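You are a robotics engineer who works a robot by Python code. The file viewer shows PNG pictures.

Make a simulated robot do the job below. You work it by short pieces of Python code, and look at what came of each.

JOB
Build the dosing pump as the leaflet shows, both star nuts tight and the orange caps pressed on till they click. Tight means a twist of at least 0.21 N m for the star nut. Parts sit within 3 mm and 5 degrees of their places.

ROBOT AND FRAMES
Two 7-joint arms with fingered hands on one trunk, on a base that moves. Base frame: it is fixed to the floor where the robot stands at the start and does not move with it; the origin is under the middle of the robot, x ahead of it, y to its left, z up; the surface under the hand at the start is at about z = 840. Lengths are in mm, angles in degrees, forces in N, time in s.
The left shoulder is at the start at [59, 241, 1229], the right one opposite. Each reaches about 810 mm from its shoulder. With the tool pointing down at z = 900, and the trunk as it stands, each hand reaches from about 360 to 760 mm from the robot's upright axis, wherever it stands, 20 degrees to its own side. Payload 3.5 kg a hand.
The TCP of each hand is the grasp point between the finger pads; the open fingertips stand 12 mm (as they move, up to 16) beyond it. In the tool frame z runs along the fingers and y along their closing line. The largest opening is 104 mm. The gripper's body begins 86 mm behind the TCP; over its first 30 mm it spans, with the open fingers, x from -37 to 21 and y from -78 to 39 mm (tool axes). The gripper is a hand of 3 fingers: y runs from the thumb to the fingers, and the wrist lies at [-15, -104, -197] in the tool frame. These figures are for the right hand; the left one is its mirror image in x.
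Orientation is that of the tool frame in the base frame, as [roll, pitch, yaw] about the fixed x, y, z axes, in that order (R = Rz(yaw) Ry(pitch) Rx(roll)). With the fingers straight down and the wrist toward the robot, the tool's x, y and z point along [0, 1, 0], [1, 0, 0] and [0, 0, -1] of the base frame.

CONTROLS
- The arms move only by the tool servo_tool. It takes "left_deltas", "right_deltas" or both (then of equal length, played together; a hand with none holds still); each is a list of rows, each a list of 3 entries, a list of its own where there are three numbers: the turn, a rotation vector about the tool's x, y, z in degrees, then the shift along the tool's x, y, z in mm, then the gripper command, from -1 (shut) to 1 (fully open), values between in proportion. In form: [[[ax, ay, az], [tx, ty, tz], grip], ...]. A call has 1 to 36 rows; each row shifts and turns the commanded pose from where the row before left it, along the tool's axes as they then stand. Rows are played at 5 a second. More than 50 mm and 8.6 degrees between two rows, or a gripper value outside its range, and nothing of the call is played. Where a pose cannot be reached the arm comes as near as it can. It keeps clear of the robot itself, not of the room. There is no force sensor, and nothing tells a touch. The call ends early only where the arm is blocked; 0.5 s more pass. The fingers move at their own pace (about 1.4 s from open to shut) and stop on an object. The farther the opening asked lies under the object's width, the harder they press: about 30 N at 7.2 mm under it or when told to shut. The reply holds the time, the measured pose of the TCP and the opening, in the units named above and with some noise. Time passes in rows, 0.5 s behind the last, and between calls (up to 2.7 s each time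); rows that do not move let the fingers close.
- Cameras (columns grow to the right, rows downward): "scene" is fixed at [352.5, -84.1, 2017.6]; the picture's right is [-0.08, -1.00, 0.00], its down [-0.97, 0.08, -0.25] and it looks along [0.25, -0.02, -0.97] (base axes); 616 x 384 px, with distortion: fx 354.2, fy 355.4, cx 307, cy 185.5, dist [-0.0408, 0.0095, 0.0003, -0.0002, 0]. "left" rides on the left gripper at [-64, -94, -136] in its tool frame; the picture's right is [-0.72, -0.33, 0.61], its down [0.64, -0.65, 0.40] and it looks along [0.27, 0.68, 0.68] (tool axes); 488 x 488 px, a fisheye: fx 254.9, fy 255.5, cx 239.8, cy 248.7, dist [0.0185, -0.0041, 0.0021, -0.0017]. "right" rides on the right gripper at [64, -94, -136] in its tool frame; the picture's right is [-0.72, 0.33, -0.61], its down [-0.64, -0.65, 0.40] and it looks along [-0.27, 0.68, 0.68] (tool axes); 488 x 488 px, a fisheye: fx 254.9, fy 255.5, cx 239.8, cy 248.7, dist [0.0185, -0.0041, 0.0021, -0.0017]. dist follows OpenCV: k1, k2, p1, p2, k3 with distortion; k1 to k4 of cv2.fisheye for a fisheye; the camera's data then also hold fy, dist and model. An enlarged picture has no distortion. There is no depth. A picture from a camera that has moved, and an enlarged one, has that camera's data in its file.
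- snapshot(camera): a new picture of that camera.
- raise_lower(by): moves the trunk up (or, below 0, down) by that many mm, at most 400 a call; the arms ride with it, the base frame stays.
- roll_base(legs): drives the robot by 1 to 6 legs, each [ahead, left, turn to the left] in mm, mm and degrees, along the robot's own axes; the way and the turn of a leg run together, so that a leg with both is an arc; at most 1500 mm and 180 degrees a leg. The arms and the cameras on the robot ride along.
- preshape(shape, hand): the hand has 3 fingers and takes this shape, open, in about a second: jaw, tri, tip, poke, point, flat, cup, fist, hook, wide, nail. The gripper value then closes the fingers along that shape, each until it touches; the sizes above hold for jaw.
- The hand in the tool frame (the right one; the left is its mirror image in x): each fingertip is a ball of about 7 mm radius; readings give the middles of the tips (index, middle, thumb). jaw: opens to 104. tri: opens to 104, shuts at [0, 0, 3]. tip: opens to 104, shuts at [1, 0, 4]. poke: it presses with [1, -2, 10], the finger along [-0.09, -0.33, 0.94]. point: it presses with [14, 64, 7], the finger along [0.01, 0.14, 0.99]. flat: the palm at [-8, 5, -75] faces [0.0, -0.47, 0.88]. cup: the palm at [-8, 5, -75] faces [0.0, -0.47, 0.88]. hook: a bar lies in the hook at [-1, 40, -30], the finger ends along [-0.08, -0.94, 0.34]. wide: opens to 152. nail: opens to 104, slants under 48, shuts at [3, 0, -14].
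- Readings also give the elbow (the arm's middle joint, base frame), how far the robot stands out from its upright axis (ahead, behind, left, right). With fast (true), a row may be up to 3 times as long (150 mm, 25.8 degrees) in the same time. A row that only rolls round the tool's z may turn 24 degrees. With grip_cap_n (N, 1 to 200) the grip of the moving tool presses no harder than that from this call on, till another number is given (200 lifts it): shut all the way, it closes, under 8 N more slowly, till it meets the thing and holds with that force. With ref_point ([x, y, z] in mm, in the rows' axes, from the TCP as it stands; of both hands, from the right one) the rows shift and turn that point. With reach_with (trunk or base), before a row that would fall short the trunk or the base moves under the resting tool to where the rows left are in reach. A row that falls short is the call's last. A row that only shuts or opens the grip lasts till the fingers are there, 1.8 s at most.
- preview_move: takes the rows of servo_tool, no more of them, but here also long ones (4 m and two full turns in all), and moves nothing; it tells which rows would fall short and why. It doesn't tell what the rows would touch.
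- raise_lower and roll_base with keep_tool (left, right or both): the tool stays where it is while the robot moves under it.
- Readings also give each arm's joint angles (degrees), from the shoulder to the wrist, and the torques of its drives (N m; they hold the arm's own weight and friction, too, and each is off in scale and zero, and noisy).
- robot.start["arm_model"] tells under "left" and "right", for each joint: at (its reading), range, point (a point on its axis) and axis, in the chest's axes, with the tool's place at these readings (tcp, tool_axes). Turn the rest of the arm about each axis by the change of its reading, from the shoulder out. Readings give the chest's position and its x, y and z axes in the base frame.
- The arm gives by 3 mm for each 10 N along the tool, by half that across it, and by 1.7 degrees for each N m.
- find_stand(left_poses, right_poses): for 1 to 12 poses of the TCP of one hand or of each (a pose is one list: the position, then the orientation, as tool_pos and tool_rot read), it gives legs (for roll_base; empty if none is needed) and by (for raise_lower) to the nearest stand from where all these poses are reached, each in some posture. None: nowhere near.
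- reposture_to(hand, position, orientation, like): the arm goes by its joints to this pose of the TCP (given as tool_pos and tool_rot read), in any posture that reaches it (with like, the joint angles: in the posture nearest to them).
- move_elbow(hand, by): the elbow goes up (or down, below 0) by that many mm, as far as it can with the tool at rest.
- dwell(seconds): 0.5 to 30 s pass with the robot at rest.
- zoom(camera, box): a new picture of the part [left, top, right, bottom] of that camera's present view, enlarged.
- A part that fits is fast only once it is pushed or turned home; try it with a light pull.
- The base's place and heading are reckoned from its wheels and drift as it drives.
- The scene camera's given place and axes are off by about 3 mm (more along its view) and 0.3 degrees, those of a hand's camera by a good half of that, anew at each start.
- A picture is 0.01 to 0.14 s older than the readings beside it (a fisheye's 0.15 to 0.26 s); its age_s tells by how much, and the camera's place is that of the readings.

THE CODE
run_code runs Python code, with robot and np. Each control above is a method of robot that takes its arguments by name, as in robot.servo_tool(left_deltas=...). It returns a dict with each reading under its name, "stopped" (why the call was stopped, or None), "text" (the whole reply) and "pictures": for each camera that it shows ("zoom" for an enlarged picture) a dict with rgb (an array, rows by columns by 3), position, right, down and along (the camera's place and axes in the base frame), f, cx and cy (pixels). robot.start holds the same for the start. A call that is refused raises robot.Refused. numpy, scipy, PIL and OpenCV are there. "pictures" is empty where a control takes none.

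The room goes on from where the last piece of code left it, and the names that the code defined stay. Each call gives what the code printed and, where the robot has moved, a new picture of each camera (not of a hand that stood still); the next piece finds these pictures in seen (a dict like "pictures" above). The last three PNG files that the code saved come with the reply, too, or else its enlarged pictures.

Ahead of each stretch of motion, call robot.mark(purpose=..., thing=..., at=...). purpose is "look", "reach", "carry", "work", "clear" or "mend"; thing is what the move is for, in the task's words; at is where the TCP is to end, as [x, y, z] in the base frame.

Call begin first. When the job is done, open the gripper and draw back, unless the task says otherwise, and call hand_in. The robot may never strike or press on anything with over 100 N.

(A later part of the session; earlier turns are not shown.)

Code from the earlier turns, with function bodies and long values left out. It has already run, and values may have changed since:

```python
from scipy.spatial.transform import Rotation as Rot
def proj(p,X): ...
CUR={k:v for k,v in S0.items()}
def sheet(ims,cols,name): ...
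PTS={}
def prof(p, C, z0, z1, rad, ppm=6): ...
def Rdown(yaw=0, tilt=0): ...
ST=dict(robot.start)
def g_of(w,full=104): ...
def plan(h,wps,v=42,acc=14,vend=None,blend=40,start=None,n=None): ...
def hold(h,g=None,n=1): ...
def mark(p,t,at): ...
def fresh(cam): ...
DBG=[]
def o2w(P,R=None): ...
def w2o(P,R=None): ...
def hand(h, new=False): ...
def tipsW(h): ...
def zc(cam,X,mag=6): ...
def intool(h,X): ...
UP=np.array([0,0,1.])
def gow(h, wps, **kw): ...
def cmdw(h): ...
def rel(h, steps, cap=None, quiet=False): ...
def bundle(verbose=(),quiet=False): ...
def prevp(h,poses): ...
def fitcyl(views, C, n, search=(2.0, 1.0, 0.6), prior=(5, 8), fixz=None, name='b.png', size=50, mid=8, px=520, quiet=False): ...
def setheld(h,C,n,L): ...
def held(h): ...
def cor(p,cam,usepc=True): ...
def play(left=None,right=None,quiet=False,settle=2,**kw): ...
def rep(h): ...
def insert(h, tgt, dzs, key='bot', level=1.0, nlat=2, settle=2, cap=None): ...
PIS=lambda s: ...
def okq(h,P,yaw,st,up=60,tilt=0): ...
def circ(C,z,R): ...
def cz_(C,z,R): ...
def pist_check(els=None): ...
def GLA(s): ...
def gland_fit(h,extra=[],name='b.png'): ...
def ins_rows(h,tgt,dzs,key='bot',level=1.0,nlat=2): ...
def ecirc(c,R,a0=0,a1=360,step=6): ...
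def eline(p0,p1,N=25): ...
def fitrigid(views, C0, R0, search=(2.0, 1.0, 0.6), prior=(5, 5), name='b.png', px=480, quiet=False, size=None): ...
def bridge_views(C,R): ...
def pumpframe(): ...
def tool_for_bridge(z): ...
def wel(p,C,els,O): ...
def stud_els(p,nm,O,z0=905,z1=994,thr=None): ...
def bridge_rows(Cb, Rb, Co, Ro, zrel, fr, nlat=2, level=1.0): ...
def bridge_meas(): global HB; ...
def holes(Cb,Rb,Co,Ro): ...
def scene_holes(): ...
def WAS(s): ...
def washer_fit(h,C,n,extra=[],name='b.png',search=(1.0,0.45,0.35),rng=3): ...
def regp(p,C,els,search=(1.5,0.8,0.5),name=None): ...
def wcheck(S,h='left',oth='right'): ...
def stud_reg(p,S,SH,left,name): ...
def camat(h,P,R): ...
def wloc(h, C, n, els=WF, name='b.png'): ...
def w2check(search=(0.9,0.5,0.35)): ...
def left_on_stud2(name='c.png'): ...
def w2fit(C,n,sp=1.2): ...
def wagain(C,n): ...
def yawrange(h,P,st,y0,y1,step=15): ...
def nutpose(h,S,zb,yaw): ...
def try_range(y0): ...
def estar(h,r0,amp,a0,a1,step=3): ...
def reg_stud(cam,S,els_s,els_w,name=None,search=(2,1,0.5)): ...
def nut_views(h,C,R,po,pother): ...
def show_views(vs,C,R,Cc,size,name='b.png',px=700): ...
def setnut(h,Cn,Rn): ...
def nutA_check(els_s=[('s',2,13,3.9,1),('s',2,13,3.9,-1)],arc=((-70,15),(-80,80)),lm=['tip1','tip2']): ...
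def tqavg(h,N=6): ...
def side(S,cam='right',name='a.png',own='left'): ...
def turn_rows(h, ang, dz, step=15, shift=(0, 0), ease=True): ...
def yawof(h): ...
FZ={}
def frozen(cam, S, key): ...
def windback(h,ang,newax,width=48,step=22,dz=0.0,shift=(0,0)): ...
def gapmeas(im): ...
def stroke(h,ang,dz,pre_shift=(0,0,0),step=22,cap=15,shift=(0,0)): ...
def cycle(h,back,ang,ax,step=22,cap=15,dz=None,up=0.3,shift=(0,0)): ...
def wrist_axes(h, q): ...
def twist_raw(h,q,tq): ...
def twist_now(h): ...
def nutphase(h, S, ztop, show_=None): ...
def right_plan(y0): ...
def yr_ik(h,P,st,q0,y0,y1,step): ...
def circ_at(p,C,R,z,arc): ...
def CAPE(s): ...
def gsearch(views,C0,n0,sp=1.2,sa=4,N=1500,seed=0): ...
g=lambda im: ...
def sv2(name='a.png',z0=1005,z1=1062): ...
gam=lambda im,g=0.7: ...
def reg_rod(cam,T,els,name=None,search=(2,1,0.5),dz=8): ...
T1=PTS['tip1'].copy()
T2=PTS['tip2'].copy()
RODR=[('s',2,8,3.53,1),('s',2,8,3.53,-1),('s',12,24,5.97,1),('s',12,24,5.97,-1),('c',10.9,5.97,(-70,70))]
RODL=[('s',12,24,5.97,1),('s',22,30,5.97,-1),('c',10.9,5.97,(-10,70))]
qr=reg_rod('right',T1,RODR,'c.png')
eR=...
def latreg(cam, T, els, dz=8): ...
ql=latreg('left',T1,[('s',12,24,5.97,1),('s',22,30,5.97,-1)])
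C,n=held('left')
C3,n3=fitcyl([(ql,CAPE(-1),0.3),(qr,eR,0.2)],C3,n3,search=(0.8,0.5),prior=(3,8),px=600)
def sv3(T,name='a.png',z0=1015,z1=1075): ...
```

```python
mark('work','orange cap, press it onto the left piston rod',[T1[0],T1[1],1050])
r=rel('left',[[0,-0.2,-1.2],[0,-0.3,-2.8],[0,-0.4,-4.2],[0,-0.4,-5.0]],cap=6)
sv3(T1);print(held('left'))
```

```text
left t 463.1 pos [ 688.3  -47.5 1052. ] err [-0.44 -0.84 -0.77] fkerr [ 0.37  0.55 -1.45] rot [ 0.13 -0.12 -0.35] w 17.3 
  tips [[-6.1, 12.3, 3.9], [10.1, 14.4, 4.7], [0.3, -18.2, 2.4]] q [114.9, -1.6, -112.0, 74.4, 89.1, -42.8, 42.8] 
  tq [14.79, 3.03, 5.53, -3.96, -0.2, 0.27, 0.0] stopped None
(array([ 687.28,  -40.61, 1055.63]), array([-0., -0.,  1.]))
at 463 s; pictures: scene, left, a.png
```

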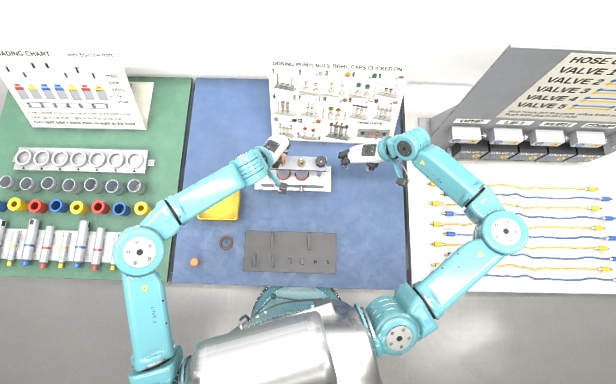

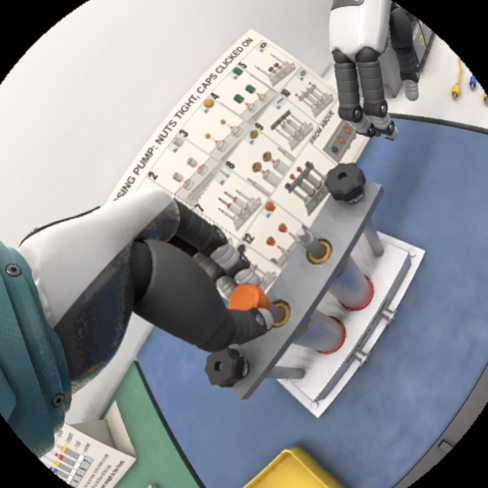

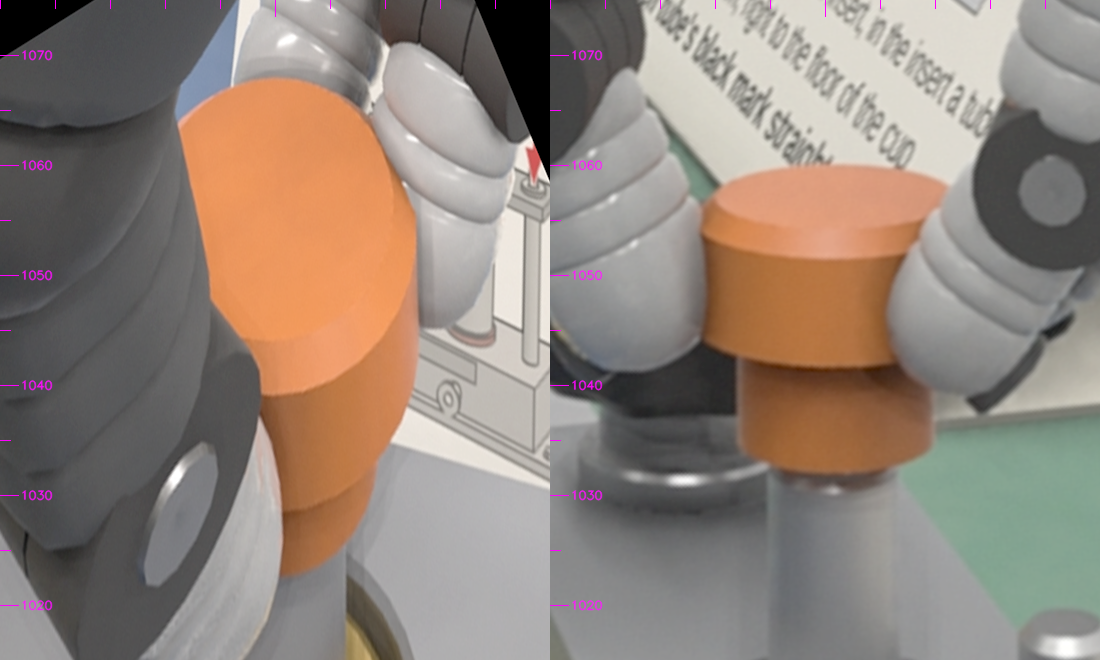

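```python
def fzc(key,T,z0=1020,z1=1066):
    if key not in FZ:
        fresh('right');p0=cor(CUR['right'],'right');uv=proj(p0,np.array([T+[0,0,0]]))[0];box=[int(round(uv[0]-40)),int(round(uv[1]-40))];box+=[box[0]+80,box[1]+80]
        FZ[key]=(box,cor(robot.zoom(camera='right',box=box)['pictures']['zoom'],'right'),[])
    box,p0,hist=FZ[key];p=dict(p0);p['rgb']=robot.zoom(camera='right',box=box)['pictures']['zoom']['rgb'];p.pop('f32',None);p.pop('img',None)
    hist.append(gam(prof(p,T,z0,z1,20,ppm=14)));return hist
HA=fzc('capA',T1,1003,1066)
r=rel('left',[[0,0.1,-1.2],[0,0.1,-2.5],[0,0.1,-3.5]],cap=6)
HA=fzc('capA',T1,1003,1066);sheet(HA[-2:],2,'a.png');fresh('left');print(held('left'))
```

```text
left t 464.2 pos [ 688.2  -48.6 1049.2] err [-0.54 -2.04 -0.07] fkerr [-0.29 -0.01 -0.45] rot [ 0.08 -0.21 -0.35] w 17.1 
  tips [[-6.1, 12.3, 3.9], [10.1, 14.4, 4.7], [0.3, -18.2, 2.4]] q [114.7, -1.7, -112.2, 74.5, 88.7, -42.6, 43.2] 
  tq [13.53, 2.92, 4.71, -4.01, -0.17, -0.03, -0.03] stopped None
(array([ 687.45,  -41.5 , 1053.36]), array([-0.,  0.,  1.]))
at 464 s; pictures: scene, a.png
```

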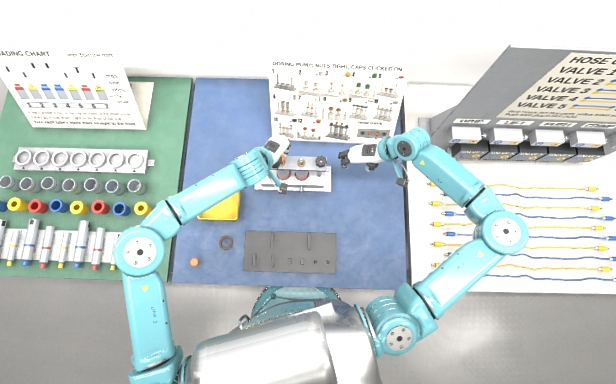

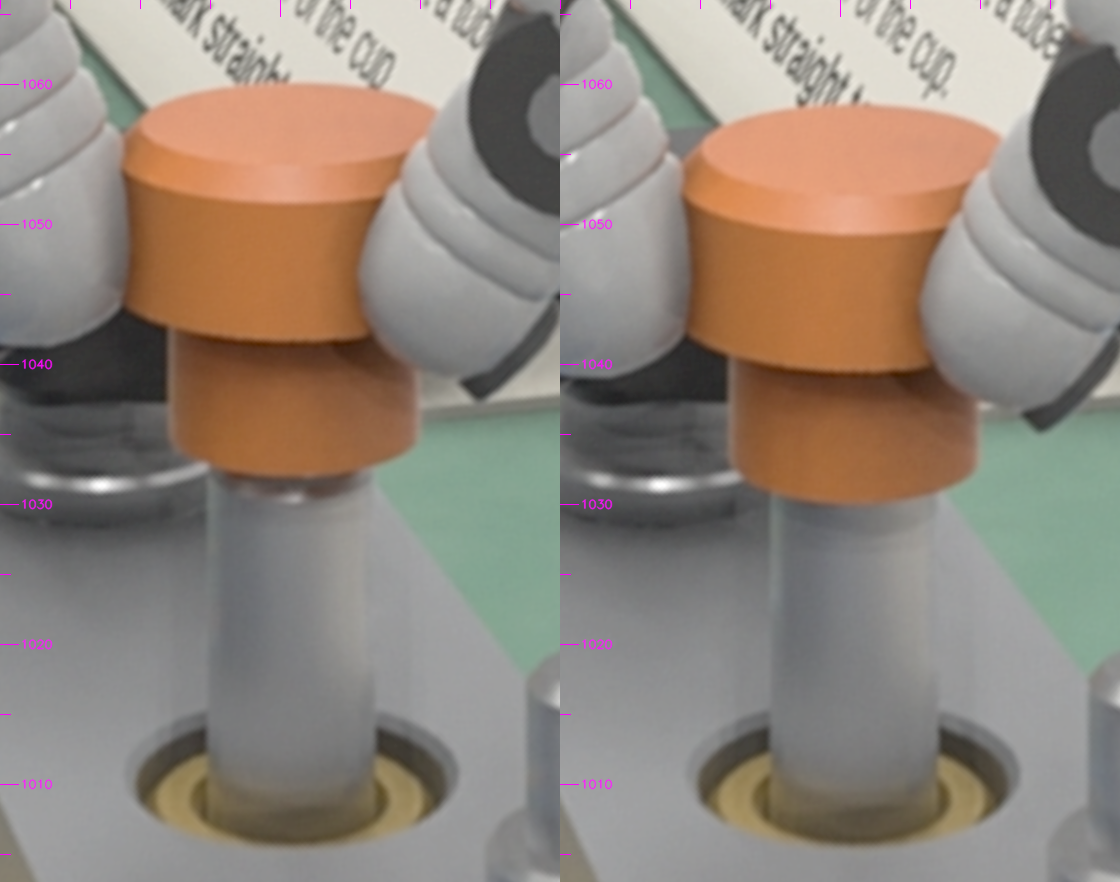

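```python
Pc,Rc=cmdw('left');Ph,Rh=hand('left');print(Pc,Ph)
Rp=Rdown(-28)
top=np.array([T1[0]+0.2,T1[1],1054.2])
off=np.array([2.3,1.7,0])
Pp=top-Rp@off+[0,0,11+3.5]
Pp=Pp+[0.5,0.7,1.0]   # servo lag seen at this place
g40=g_of(38)
ps=hold('left',g40,1)
for t,dz,g in [(0.2,6,g40),(0.6,15,g40),(1.0,None,g40)]:
    P=Pc+(Pp-Pc)*[t,t,0]+[0,0,dz if dz else Pp[2]-Pc[2]]
    R=Rot.from_rotvec(Rot.from_matrix(Rp@Rc.T).as_rotvec()*t).as_matrix()@Rc
    ps.append(w2o(P,R)+(g,))
ps.append(w2o(Pp,Rp)+(g_of(30),));ps.append(w2o(Pp,Rp)+(-1,))
print([o2w(p[0],p[1])[0].round(1) for p in ps],prevp('left',ps))
mark('work','orange cap, press it on till it clicks',Pp-[0,0,4])
r=play(left=ps,settle=1,grip_cap_n=30)
HA=fzc('capA',T1,1003,1066);fresh('left');print(hand('left')[0],tipsW('left'))
pr=zc('right',T1+[0,0,14],6);pl=zc('left',T1+[0,0,10],6)
sheet([gam(prof(pl,T1,1025,1090,25,ppm=11)),gam(prof(pr,T1,1025,1090,25,ppm=11))],2,'a.png')
```

```text
[ 687.18  -41.55 1049.16] [ 686.66  -43.53 1049.4 ]
[array([ 687.2,  -41.6, 1049.2]), array([ 686.7,  -41.3, 1055.2]), array([ 685.8,  -40.9, 1064.2]), array([ 684.8,  -40.5, 1069.7]), array([ 684.8,  -40.5, 1069.7]), array([ 684.8,  -40.5, 1069.7])] every row is in reach
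left t 468.9 pos [ 686.5  -46.3 1069.2] err [ 0.13 -0.85 -0.61] fkerr [-0.6   0.1  -2.45] rot [-0.1  -0.17 -0.22] w 0.0 
  tips [[-6.3, 2.1, 3.8], [10.4, 2.5, 1.5], [2.1, -0.9, 1.7]] q [116.1, -1.5, -110.1, 73.9, 91.4, -45.9, 40.7] 
  tq [14.51, 3.17, 5.82, -3.75, -0.06, 0.36, 0.02] stopped None
[ 684.27  -41.42 1068.93] [[ 683.16  -47.97 1065.14]
 [ 691.4   -33.44 1067.46]
 [ 684.48  -39.15 1067.23]]
at 469 s; pictures: scene, left, a.png
```

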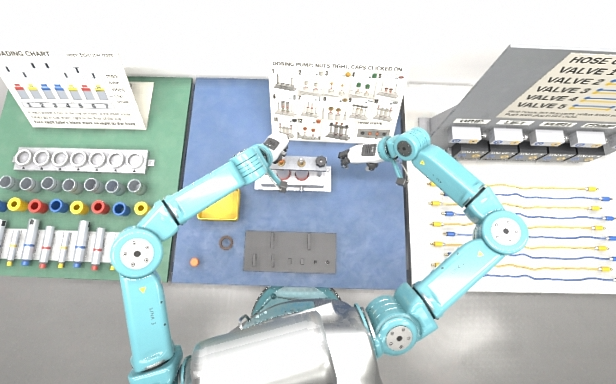

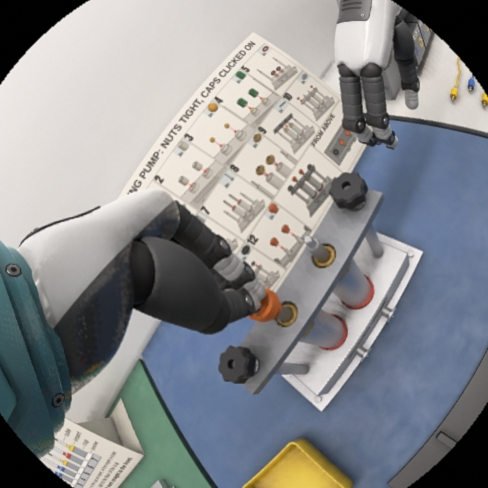

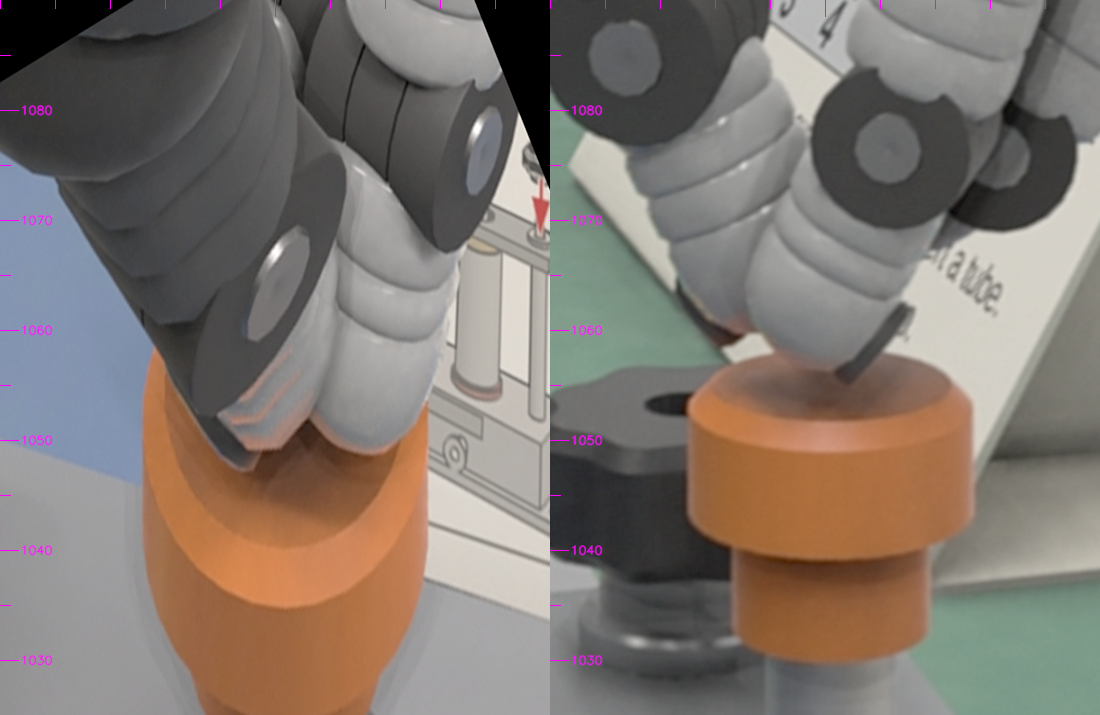

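```python
TQ0=np.array(ST['left_joint torques'])
def fz_est(h,tq0):
    # vertical force on the tool from the change of the joint torques
    q=ST[h+'_joint angles'];A,P=wrist_axes(h,q);return A,P
r=rel('left',[[0.2,0.4,-2],[0.3,0.6,-4],[0.3,0.6,-6],[0.3,0.6,-8],[0.3,0.6,-10]],cap=30)
HA=fzc('capA',T1,1003,1066);sheet(HA[-2:],2,'a.png');print(np.array(ST['left_joint torques'])-TQ0)
```

```text
left t 470.3 pos [ 685.8  -46.1 1065.4] err [-0.88 -1.24  5.59] fkerr [ 0.58 -0.49  3.65] rot [-0.2  -0.57 -0.22] w 0.0 
  tips [[-6.1, 1.7, 3.6], [10.4, 2.5, 1.5], [2.1, -0.9, 1.7]] q [115.5, -1.5, -110.3, 73.8, 90.5, -45.3, 41.1] 
  tq [10.42, 2.54, 3.06, -1.97, 0.14, -0.6, -0.06] stopped None
[-4.09 -0.63 -2.76  1.78  0.2  -0.96 -0.08]
at 470 s; pictures: scene, left, a.png
```

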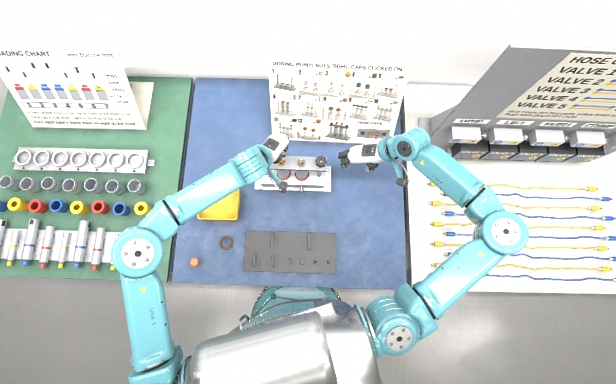

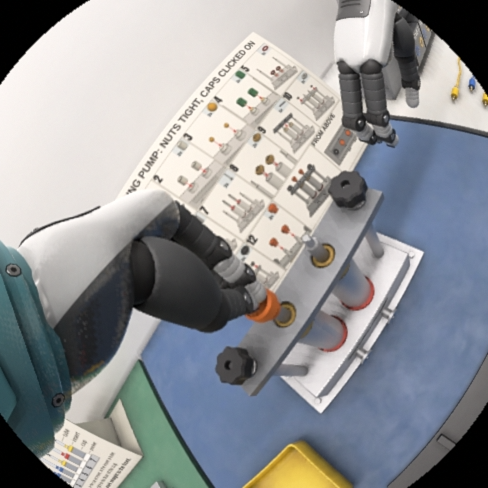

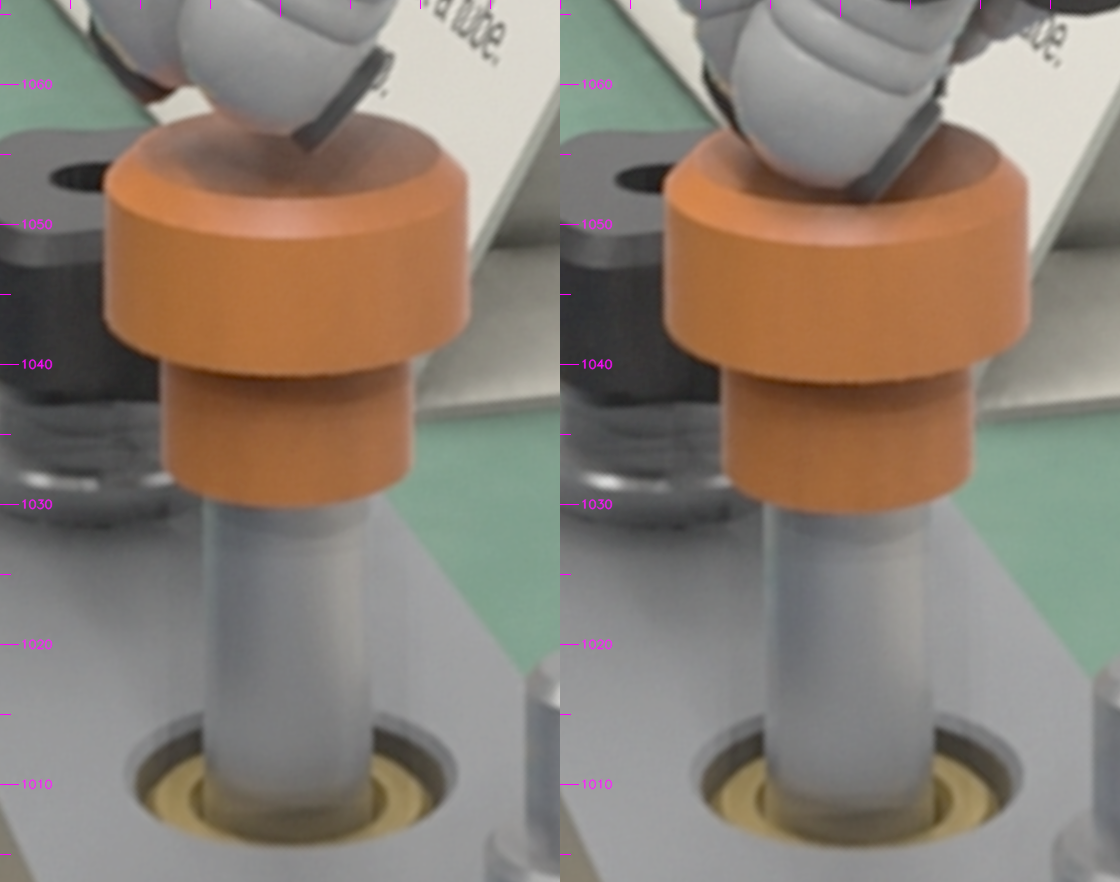

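```python
def force_est(h,tq0):
    A,P=wrist_axes(h,ST[h+'_joint angles']);J=np.cross(A,np.array([0,0,11.])-P)/1000   # tool frame
    d=np.array(ST[h+'_joint torques'])-tq0;w=1/np.array([.5,.5,.4,.3,.12,.12,.05])
    F=np.linalg.lstsq(J*w[:,None],d*w,rcond=None)[0];return F.round(1),(d/J[:,2]).round(1)[[0,2,3,5]]
print(force_est('left',TQ0))
r=rel('left',[[0,0,-2],[0,0,-4],[0,0,-6]],cap=30)
print(force_est('left',TQ0))
HA=fzc('capA',T1,1003,1066);sheet(HA[-2:],2,'a.png')
```

```text
(array([ 0.4, -1. ,  8.2]), array([ 8.5,  8.4, 10.6, 11.1]))
left t 471.4 pos [ 686.1  -47.7 1064.3] err [-0.58 -2.84 10.49] fkerr [ 0.74 -3.46  9.95] rot [-0.61 -0.69 -0.12] w 0.0 
  tips [[-6.4, -0.1, 3.3], [10.4, 2.5, 1.5], [2.1, -0.9, 1.7]] q [113.4, -1.2, -108.0, 73.5, 87.8, -46.7, 41.2] 
  tq [6.86, 1.05, 0.53, -0.78, 0.52, -1.31, -0.18] stopped None
(array([ 0.2, -1.7, 15.7]), array([15.9, 15.8, 19.6, 19.3]))
at 471 s; pictures: scene, a.png
```

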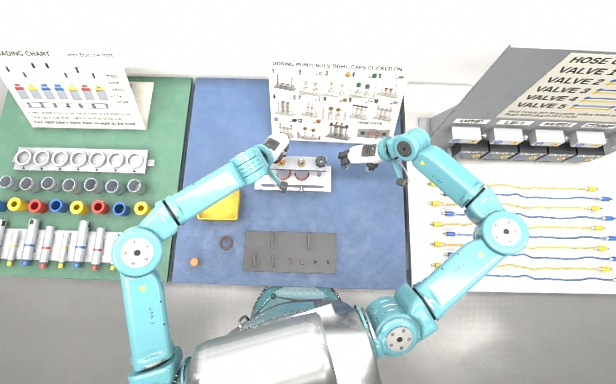

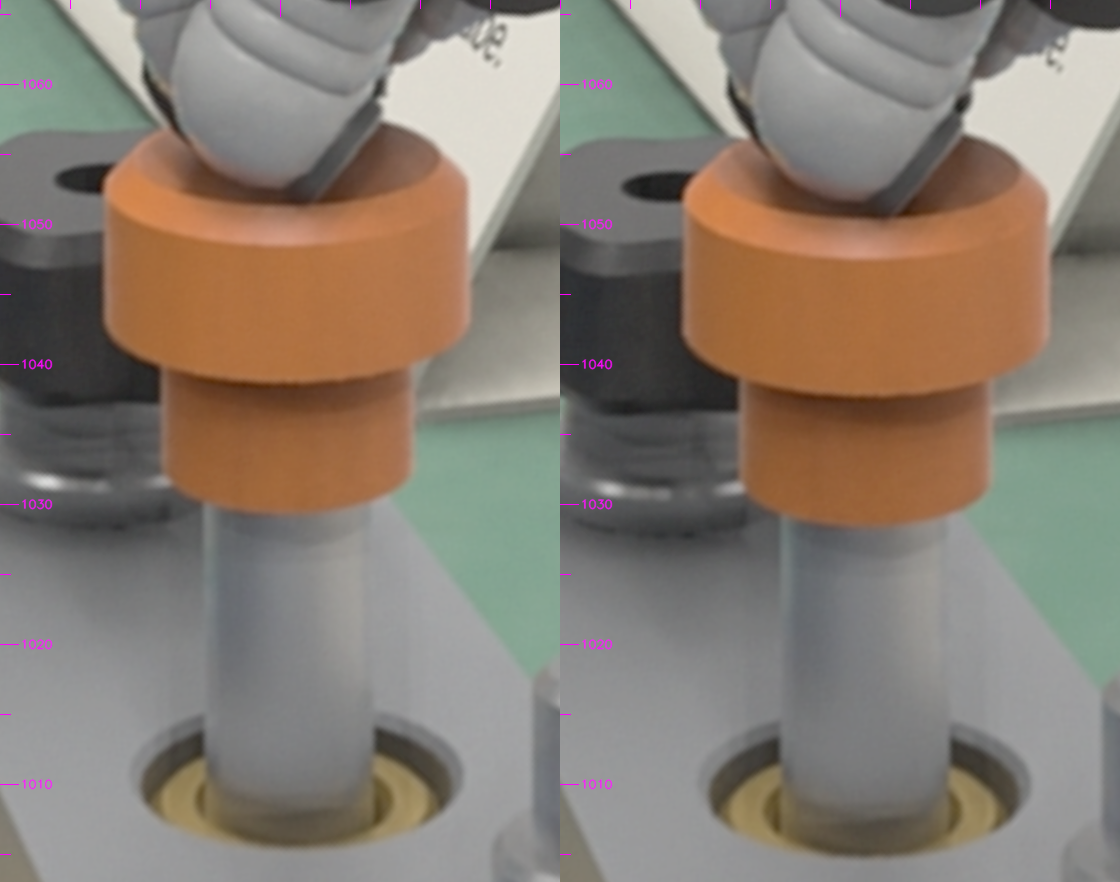

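```python
r=rel('left',[[0,1.2,-2.5],[0,2.2,-5],[0,3.0,-7.5],[0,3.5,-9.5]],cap=30)
print(force_est('left',TQ0))
HA=fzc('capA',T1,1003,1066);sheet(HA[-2:],2,'a.png')
```

```text
left t 472.7 pos [ 688.   -46.4 1065.2] err [ 1.29 -5.04 20.89] fkerr [ 1.54 -4.48 20.25] rot [-1.26 -1.25 -0.12] w 0.0 
  tips [[-6.4, -0.1, 3.3], [11.0, 1.7, 3.0], [2.1, -0.9, 1.7]] q [113.2, -0.4, -108.0, 74.3, 86.8, -45.9, 42.0] 
  tq [-0.93, 0.28, -5.26, 1.43, 0.98, -3.12, -0.44] stopped None
(array([ 1.8, -3.3, 31.3]), array([32.1, 32.9, 34.8, 40.6]))
at 473 s; pictures: scene, a.png
```

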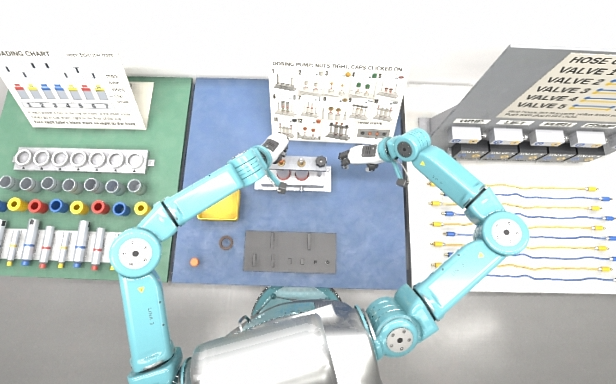

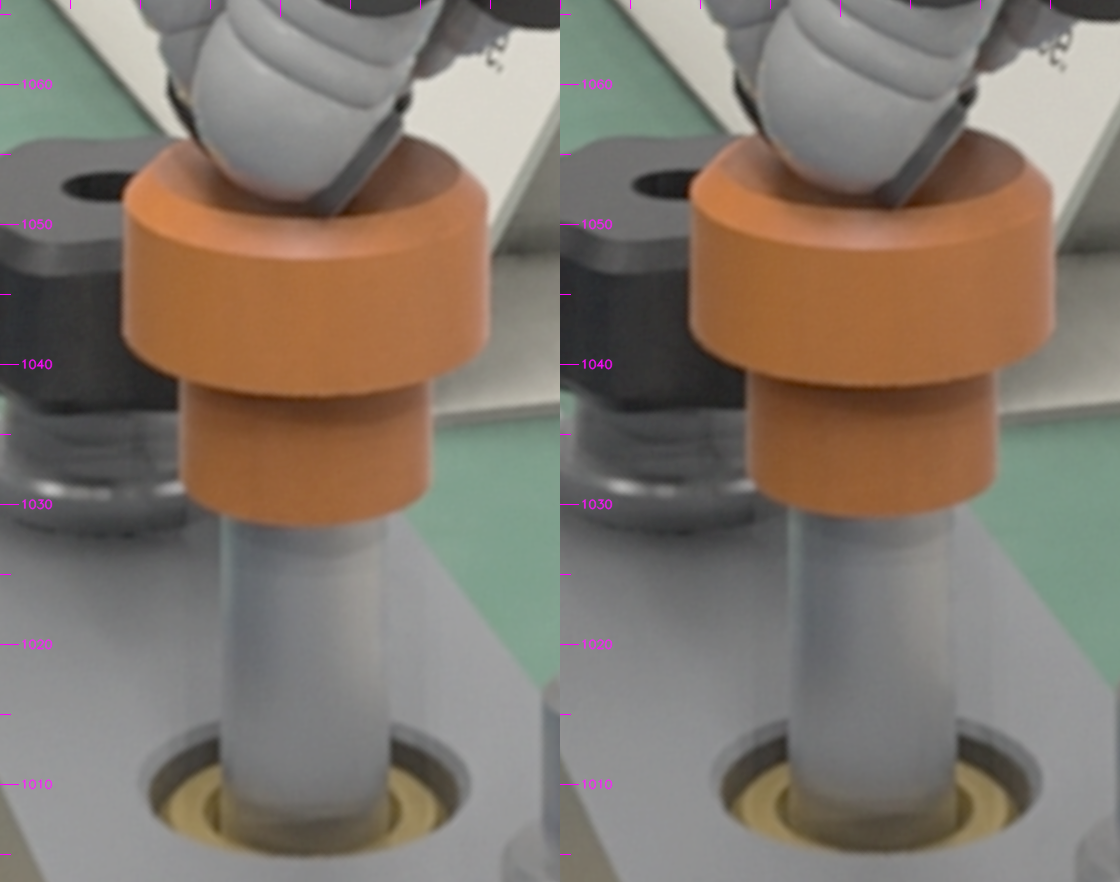

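```python
Pc,Rc=cmdw('left');print(Pc)
top=np.array([T1[0]+0.2,T1[1],1054.0])
Pg=top-Rp@np.array([2.4,-0.2,-2.0])+[0.4,0.8,1.0]
g40=g_of(40)
ps=[]
for t in (0.25,0.6,0.9):ps.append(w2o(Pc+(Pp+[0,0,1]-Pc)*t,Rp)+(-1,))
ps.append(w2o(Pp+[0,0,1.5],Rp)+(-1,))
ps.append(w2o(Pp+[0,0,1.5],Rp)+(g40,))
for t,tz in ((0.6,0.2),(1,0.55),(1,0.87),(1,1)):ps.append(w2o(Pp+[0,0,1.5]+(Pg-Pp-[0,0,1.5])*[t,t,tz],Rp)+(g40,))
print([o2w(p[0],p[1])[0].round(1) for p in ps],prevp('left',ps))
mark('work','orange cap, check it with a light pull',Pg)
r=play(left=ps,settle=2,grip_cap_n=30)
HA=fzc('capA',T1,1003,1066);fresh('left');print(hand('left')[0],intool('left',top))
sv3(T1)
```

```text
[ 685.1   -36.37 1044.2 ]
[array([ 685. ,  -37.4, 1050.8]), array([ 684.9,  -38.8, 1060.1]), array([ 684.8,  -40.1, 1068. ]), array([ 684.8,  -40.5, 1071.2]), array([ 684.8,  -40.5, 1071.2]), array([ 685.7,  -41. , 1067.6]), array([ 686.3,  -41.3, 1061.2]), array([ 686.3,  -41.3, 1055.4]), array([ 686.3,  -41.3, 1053. ])] every row is in reach
left t 475.8 pos [ 685.7  -48.9 1054.9] err [-2.19 -2.55  1.79] fkerr [-1.27 -0.89  0.98] rot [ 0.08 -0.27 -0.22] w 39.2 
  tips [[-6.7, 26.3, 3.3], [10.5, 27.1, 4.1], [0.4, -27.8, 3.3]] q [110.8, -1.1, -105.7, 73.2, 84.8, -48.8, 41.2] 
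  tq [14.84, 2.15, 6.0, -3.22, -0.1, 0.43, 0.06] stopped None
[ 684.84  -43.86 1054.34] [ 4.43 -0.05  0.35]
at 476 s; pictures: scene, left, a.png
```

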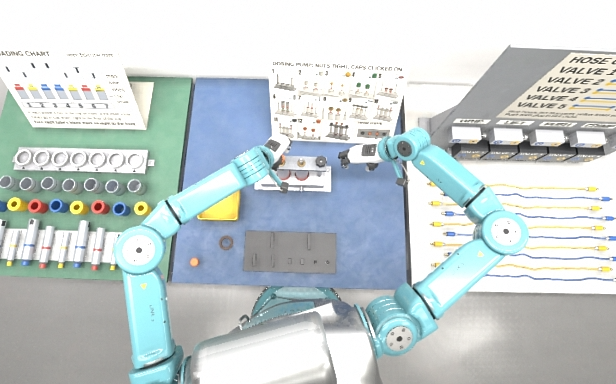

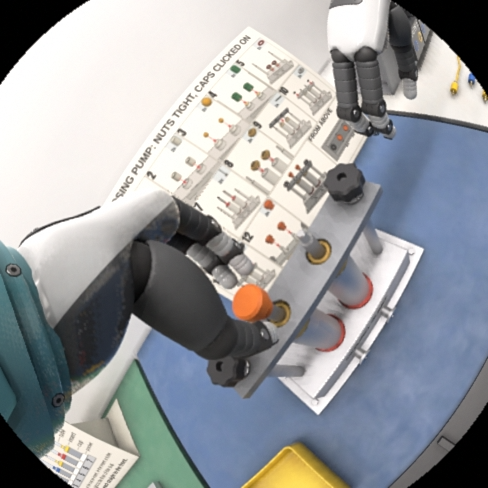

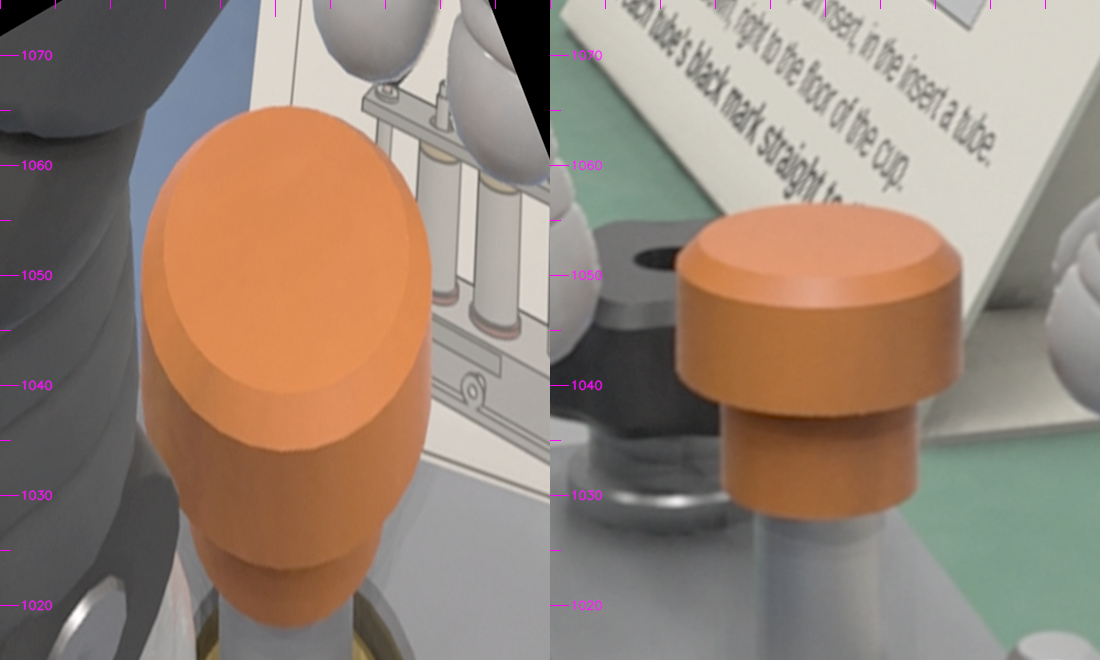

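```python
d=Rp@np.array([1.0,0,2.6])
r=rel('left',[(d*0.6,g40),(d,g40),(d,-1),(d+[0,0,2],-1),(d+[0,0,5],-1),(d+[0,0,8],-1)],cap=8)
HA=fzc('capA',T1,1003,1066);sheet(HA[-2:],2,'a.png');print(force_est('left',TQ0))
```

```text
left t 478.7 pos [ 689.1  -47.4 1059.6] err [ 0.73 -1.93  1.09] fkerr [ 0.7  -0.76  1.99] rot [-0.01 -0.22 -0.12] w 20.0 
  tips [[-6.2, 16.0, 4.8], [11.0, 15.5, 4.0], [-0.1, -18.7, 3.3]] q [111.1, -1.0, -105.0, 72.7, 85.3, -49.4, 40.3] 
  tq [15.33, 2.7, 6.46, -3.37, -0.19, 0.51, 0.06] stopped None
(array([-0.5, -0.1, -1.4]), array([-1.7, -1.9,  2.9, -1.7]))
at 479 s; pictures: scene, left, a.png
```

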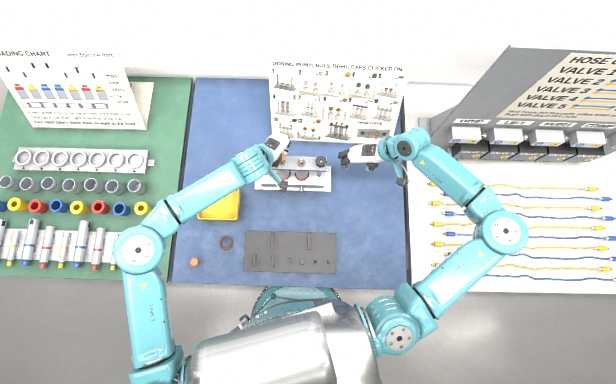

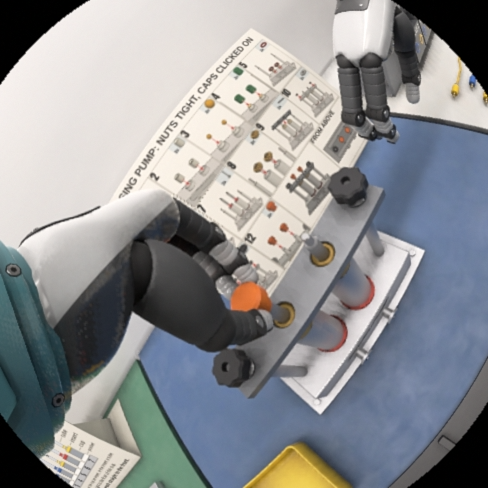

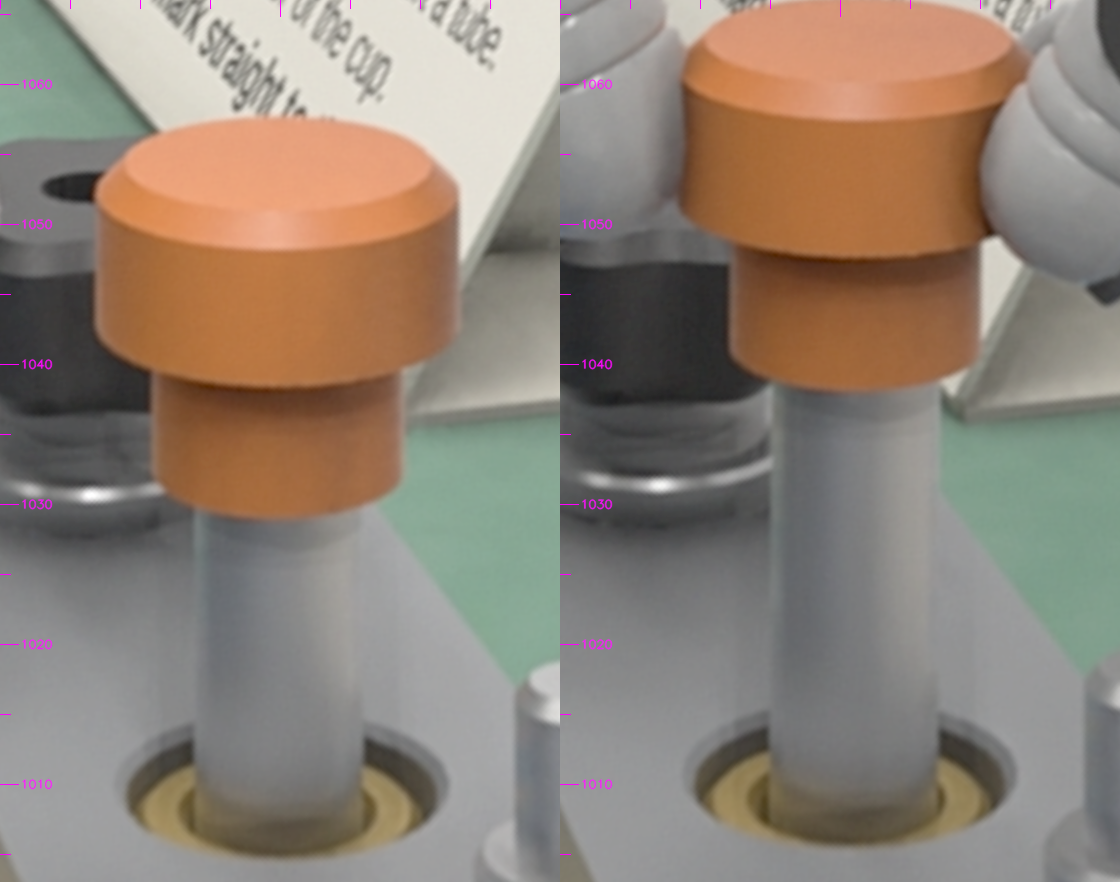

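```python
mark('work','piston with its cap, push it back down',Pg-[0,0,4])
r=rel('left',[[0,0.1,-2.5],[0,0.3,-6],[0,0.4,-9],[0,0.5,-11]],cap=8)
HA=fzc('capA',T1,1003,1066);sheet([HA[-3],HA[-1]],2,'a.png');print(force_est('left',TQ0))
CB=PTS['capB'].copy();print(CB)
Pc,Rc=cmdw('left')
RB=Rdown(-30);PB=np.array([CB[0],CB[1],862.4])-RB@np.array([2.4,-0.2,-2.0])
g46=g_of(48)
pre=hold('left',g40,1)
ps=pre+plan('left',gow('left',[(Pc+[0,0,30],Rc,g40),(np.array([620,50,1070.]),None,g46),(PB+[0,0,60],RB,g46),(PB+[0,0,22],RB,g46)]),start=pre[-1],v=42,acc=14,blend=25)
print(len(ps),prevp('left',ps+[w2o(PB,RB)+(g46,)]));print([o2w(p[0],p[1])[0].round(0) for p in ps])
```

```text
left t 480.0 pos [ 686.7  -46.6 1051. ] err [-1.68 -1.63  3.49] fkerr [-0.61  0.43  3.03] rot [-0.11 -0.4  -0.12] w 19.5 
  tips [[-6.0, 15.4, 3.3], [11.0, 15.5, 4.0], [-0.1, -18.7, 3.3]] q [110.2, -0.6, -105.6, 73.5, 84.0, -48.6, 41.3] 
  tq [13.37, 3.1, 4.85, -3.02, 0.02, -0.13, -0.05] stopped None
(array([ 0.4, -1.6,  2.1]), array([2.4, 2.8, 5.8, 5.7]))
[424.57 264.68 860.89]
17 every row is in reach
[array([ 687.,  -40., 1047.]), array([ 687.,  -40., 1060.]), array([ 681.,  -33., 1076.]), array([ 660.,   -4., 1074.]), array([ 636.,   28., 1072.]), array([ 613.,   58., 1064.]), array([ 589.,   84., 1046.]), array([ 565.,  110., 1028.]), array([ 541.,  136., 1010.]), array([517., 162., 991.]), array([493., 187., 973.]), array([469., 213., 955.]), array([446., 238., 938.]), array([429., 256., 923.]), array([424., 262., 905.]), array([424., 263., 890.]), array([424., 263., 882.])]
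at 480 s; pictures: scene, left, a.png
```

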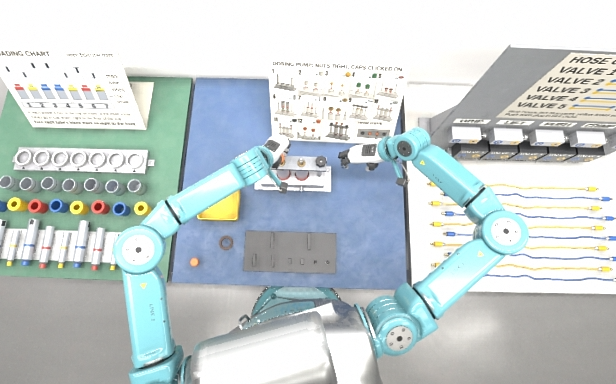

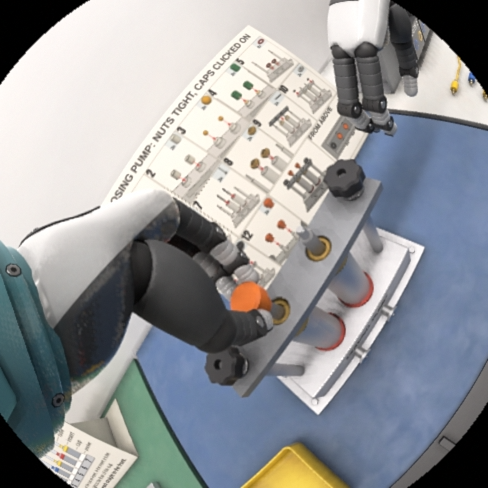

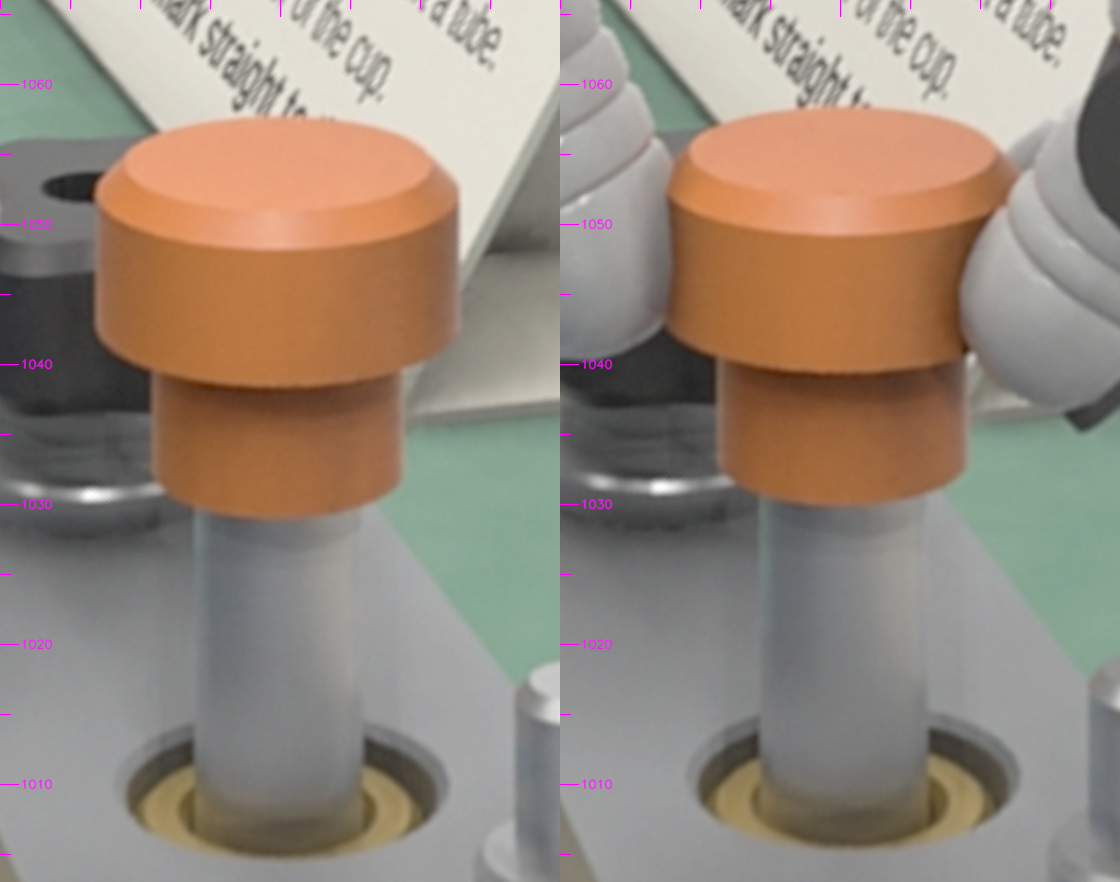

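```python
mark('reach','second orange cap',PB)
r=play(left=ps,settle=3,grip_cap_n=8)
fresh('left');fresh('right');DBG.clear()
top=np.array([CB[0],CB[1],862.4]);p=zc('left',top-[0,0,8],6)
CF=[('c',1.8,12.9,(-110,110)),('c',0,11.2,(0,359)),('c',10.6,12.9,(-60,60)),('c',22,8.6,(-45,45))]
Cb,nb=gsearch([(p,CF)],top,UP,sp=2.5,sa=0.5,N=800)
Cb,nb=fitcyl([(p,CF,0.01)],Cb,UP,search=(1.5,0.8,0.5),prior=(3,1),fixz=(862.4,0.5),px=600,size=60)
print(intool('left',Cb))
HA=fzc('capA',T1,1003,1066);sheet([HA[-4],HA[-1]],2,'a.png')
```

```text
left t 485.2 pos [427.2 261.6 879.9] err [-0.98  1.46 -2.62] fkerr [-0.59  2.44 -0.59] rot [-0.    0.   -0.12] w 46.8 
  tips [[-5.9, 30.8, 3.8], [11.4, 30.7, 4.2], [0.6, -30.8, 3.4]] q [94.1, 76.5, -123.9, 135.1, 37.5, -33.4, 39.5] 
  tq [7.39, 1.41, 5.08, 0.71, -0.02, 0.33, 0.03] stopped None
  scores [-0.64 -0.64 -0.64 -0.64 -0.64]
C [423.45 264.3  863.33] tilt(x,y) deg [ 0.71 -0.02] sd [0.2  0.05 0.3  0.22 0.37] shifts [-0. -0.] inl 117/151
[ 0.58  0.06 16.58]
at 485 s; pictures: scene, left, b.png, a.png
```

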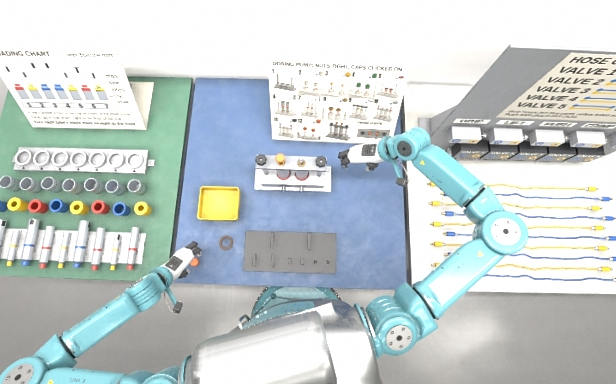

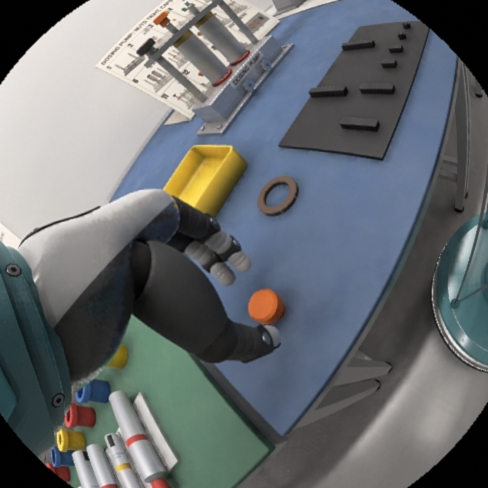

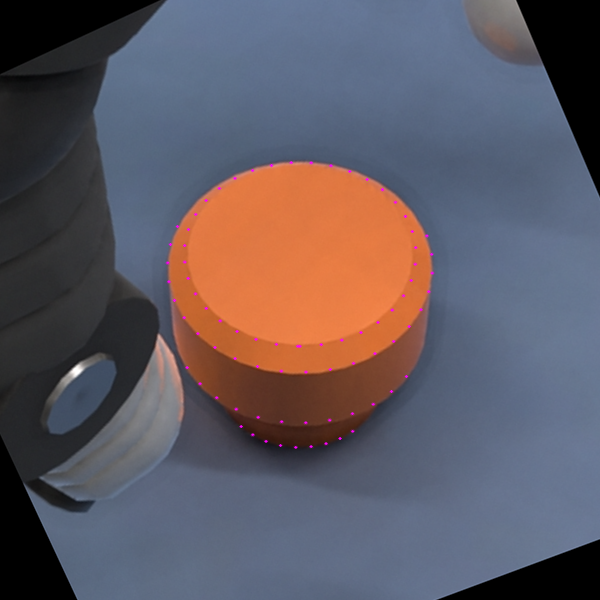

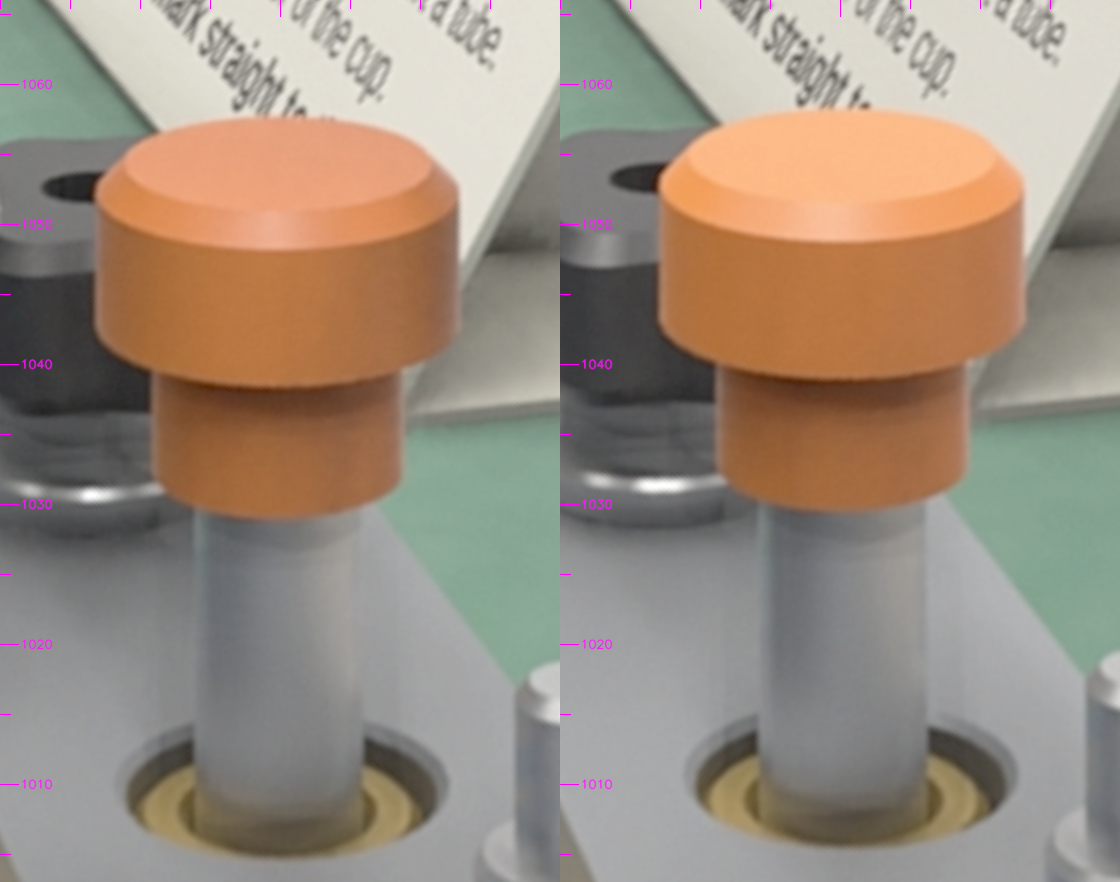

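```python
Ph,Rh=hand('left');d=Rh@np.array([-1.6,0.6,18.8]);print(d)
g38=g_of(38)
r=rel('left',[(d*[0.5,0.5,0.15],g46),(d*[1,1,0.5],g_of(43)),(d*[1,1,0.85],g38),(d,g38)],cap=6)
fresh('left');p=zc('left',top-[0,0,8],6)
Cb2,nb=fitcyl([(p,[CF[0],('c',0,11.2,(-30,200)),('c',10.6,12.9,(-10,60)),('c',22,8.6,(-10,45))],0.01)],Cb,UP,search=(2.5,1.5,0.8,0.5),prior=(3,1),fixz=(862.7,0.5),px=600,size=60)
print(intool('left',Cb2))
```

```text
[ -0.25  -1.71 -18.8 ]
left t 486.6 pos [427.7 258.3 862.5] err [-0.21 -0.13 -1.22] fkerr [-0.49  0.82 -0.3 ] rot [-0.09  0.05 -0.12] w 38.6 
  tips [[-6.3, 25.4, 3.5], [11.0, 25.6, 4.2], [0.1, -26.6, 2.4]] q [89.6, 74.3, -123.0, 133.1, 31.6, -32.3, 43.9] 
  tq [7.67, 2.45, 5.02, 0.77, -0.02, 0.36, 0.0] stopped None
C [424.   264.31 863.03] tilt(x,y) deg [0.18 1.06] sd [0.25 0.05 0.32 0.29 0.47] shifts [-0. -0.] inl 91/114
[ 3.84 -1.23 -0.44]
at 487 s; pictures: scene, left, b.png
```

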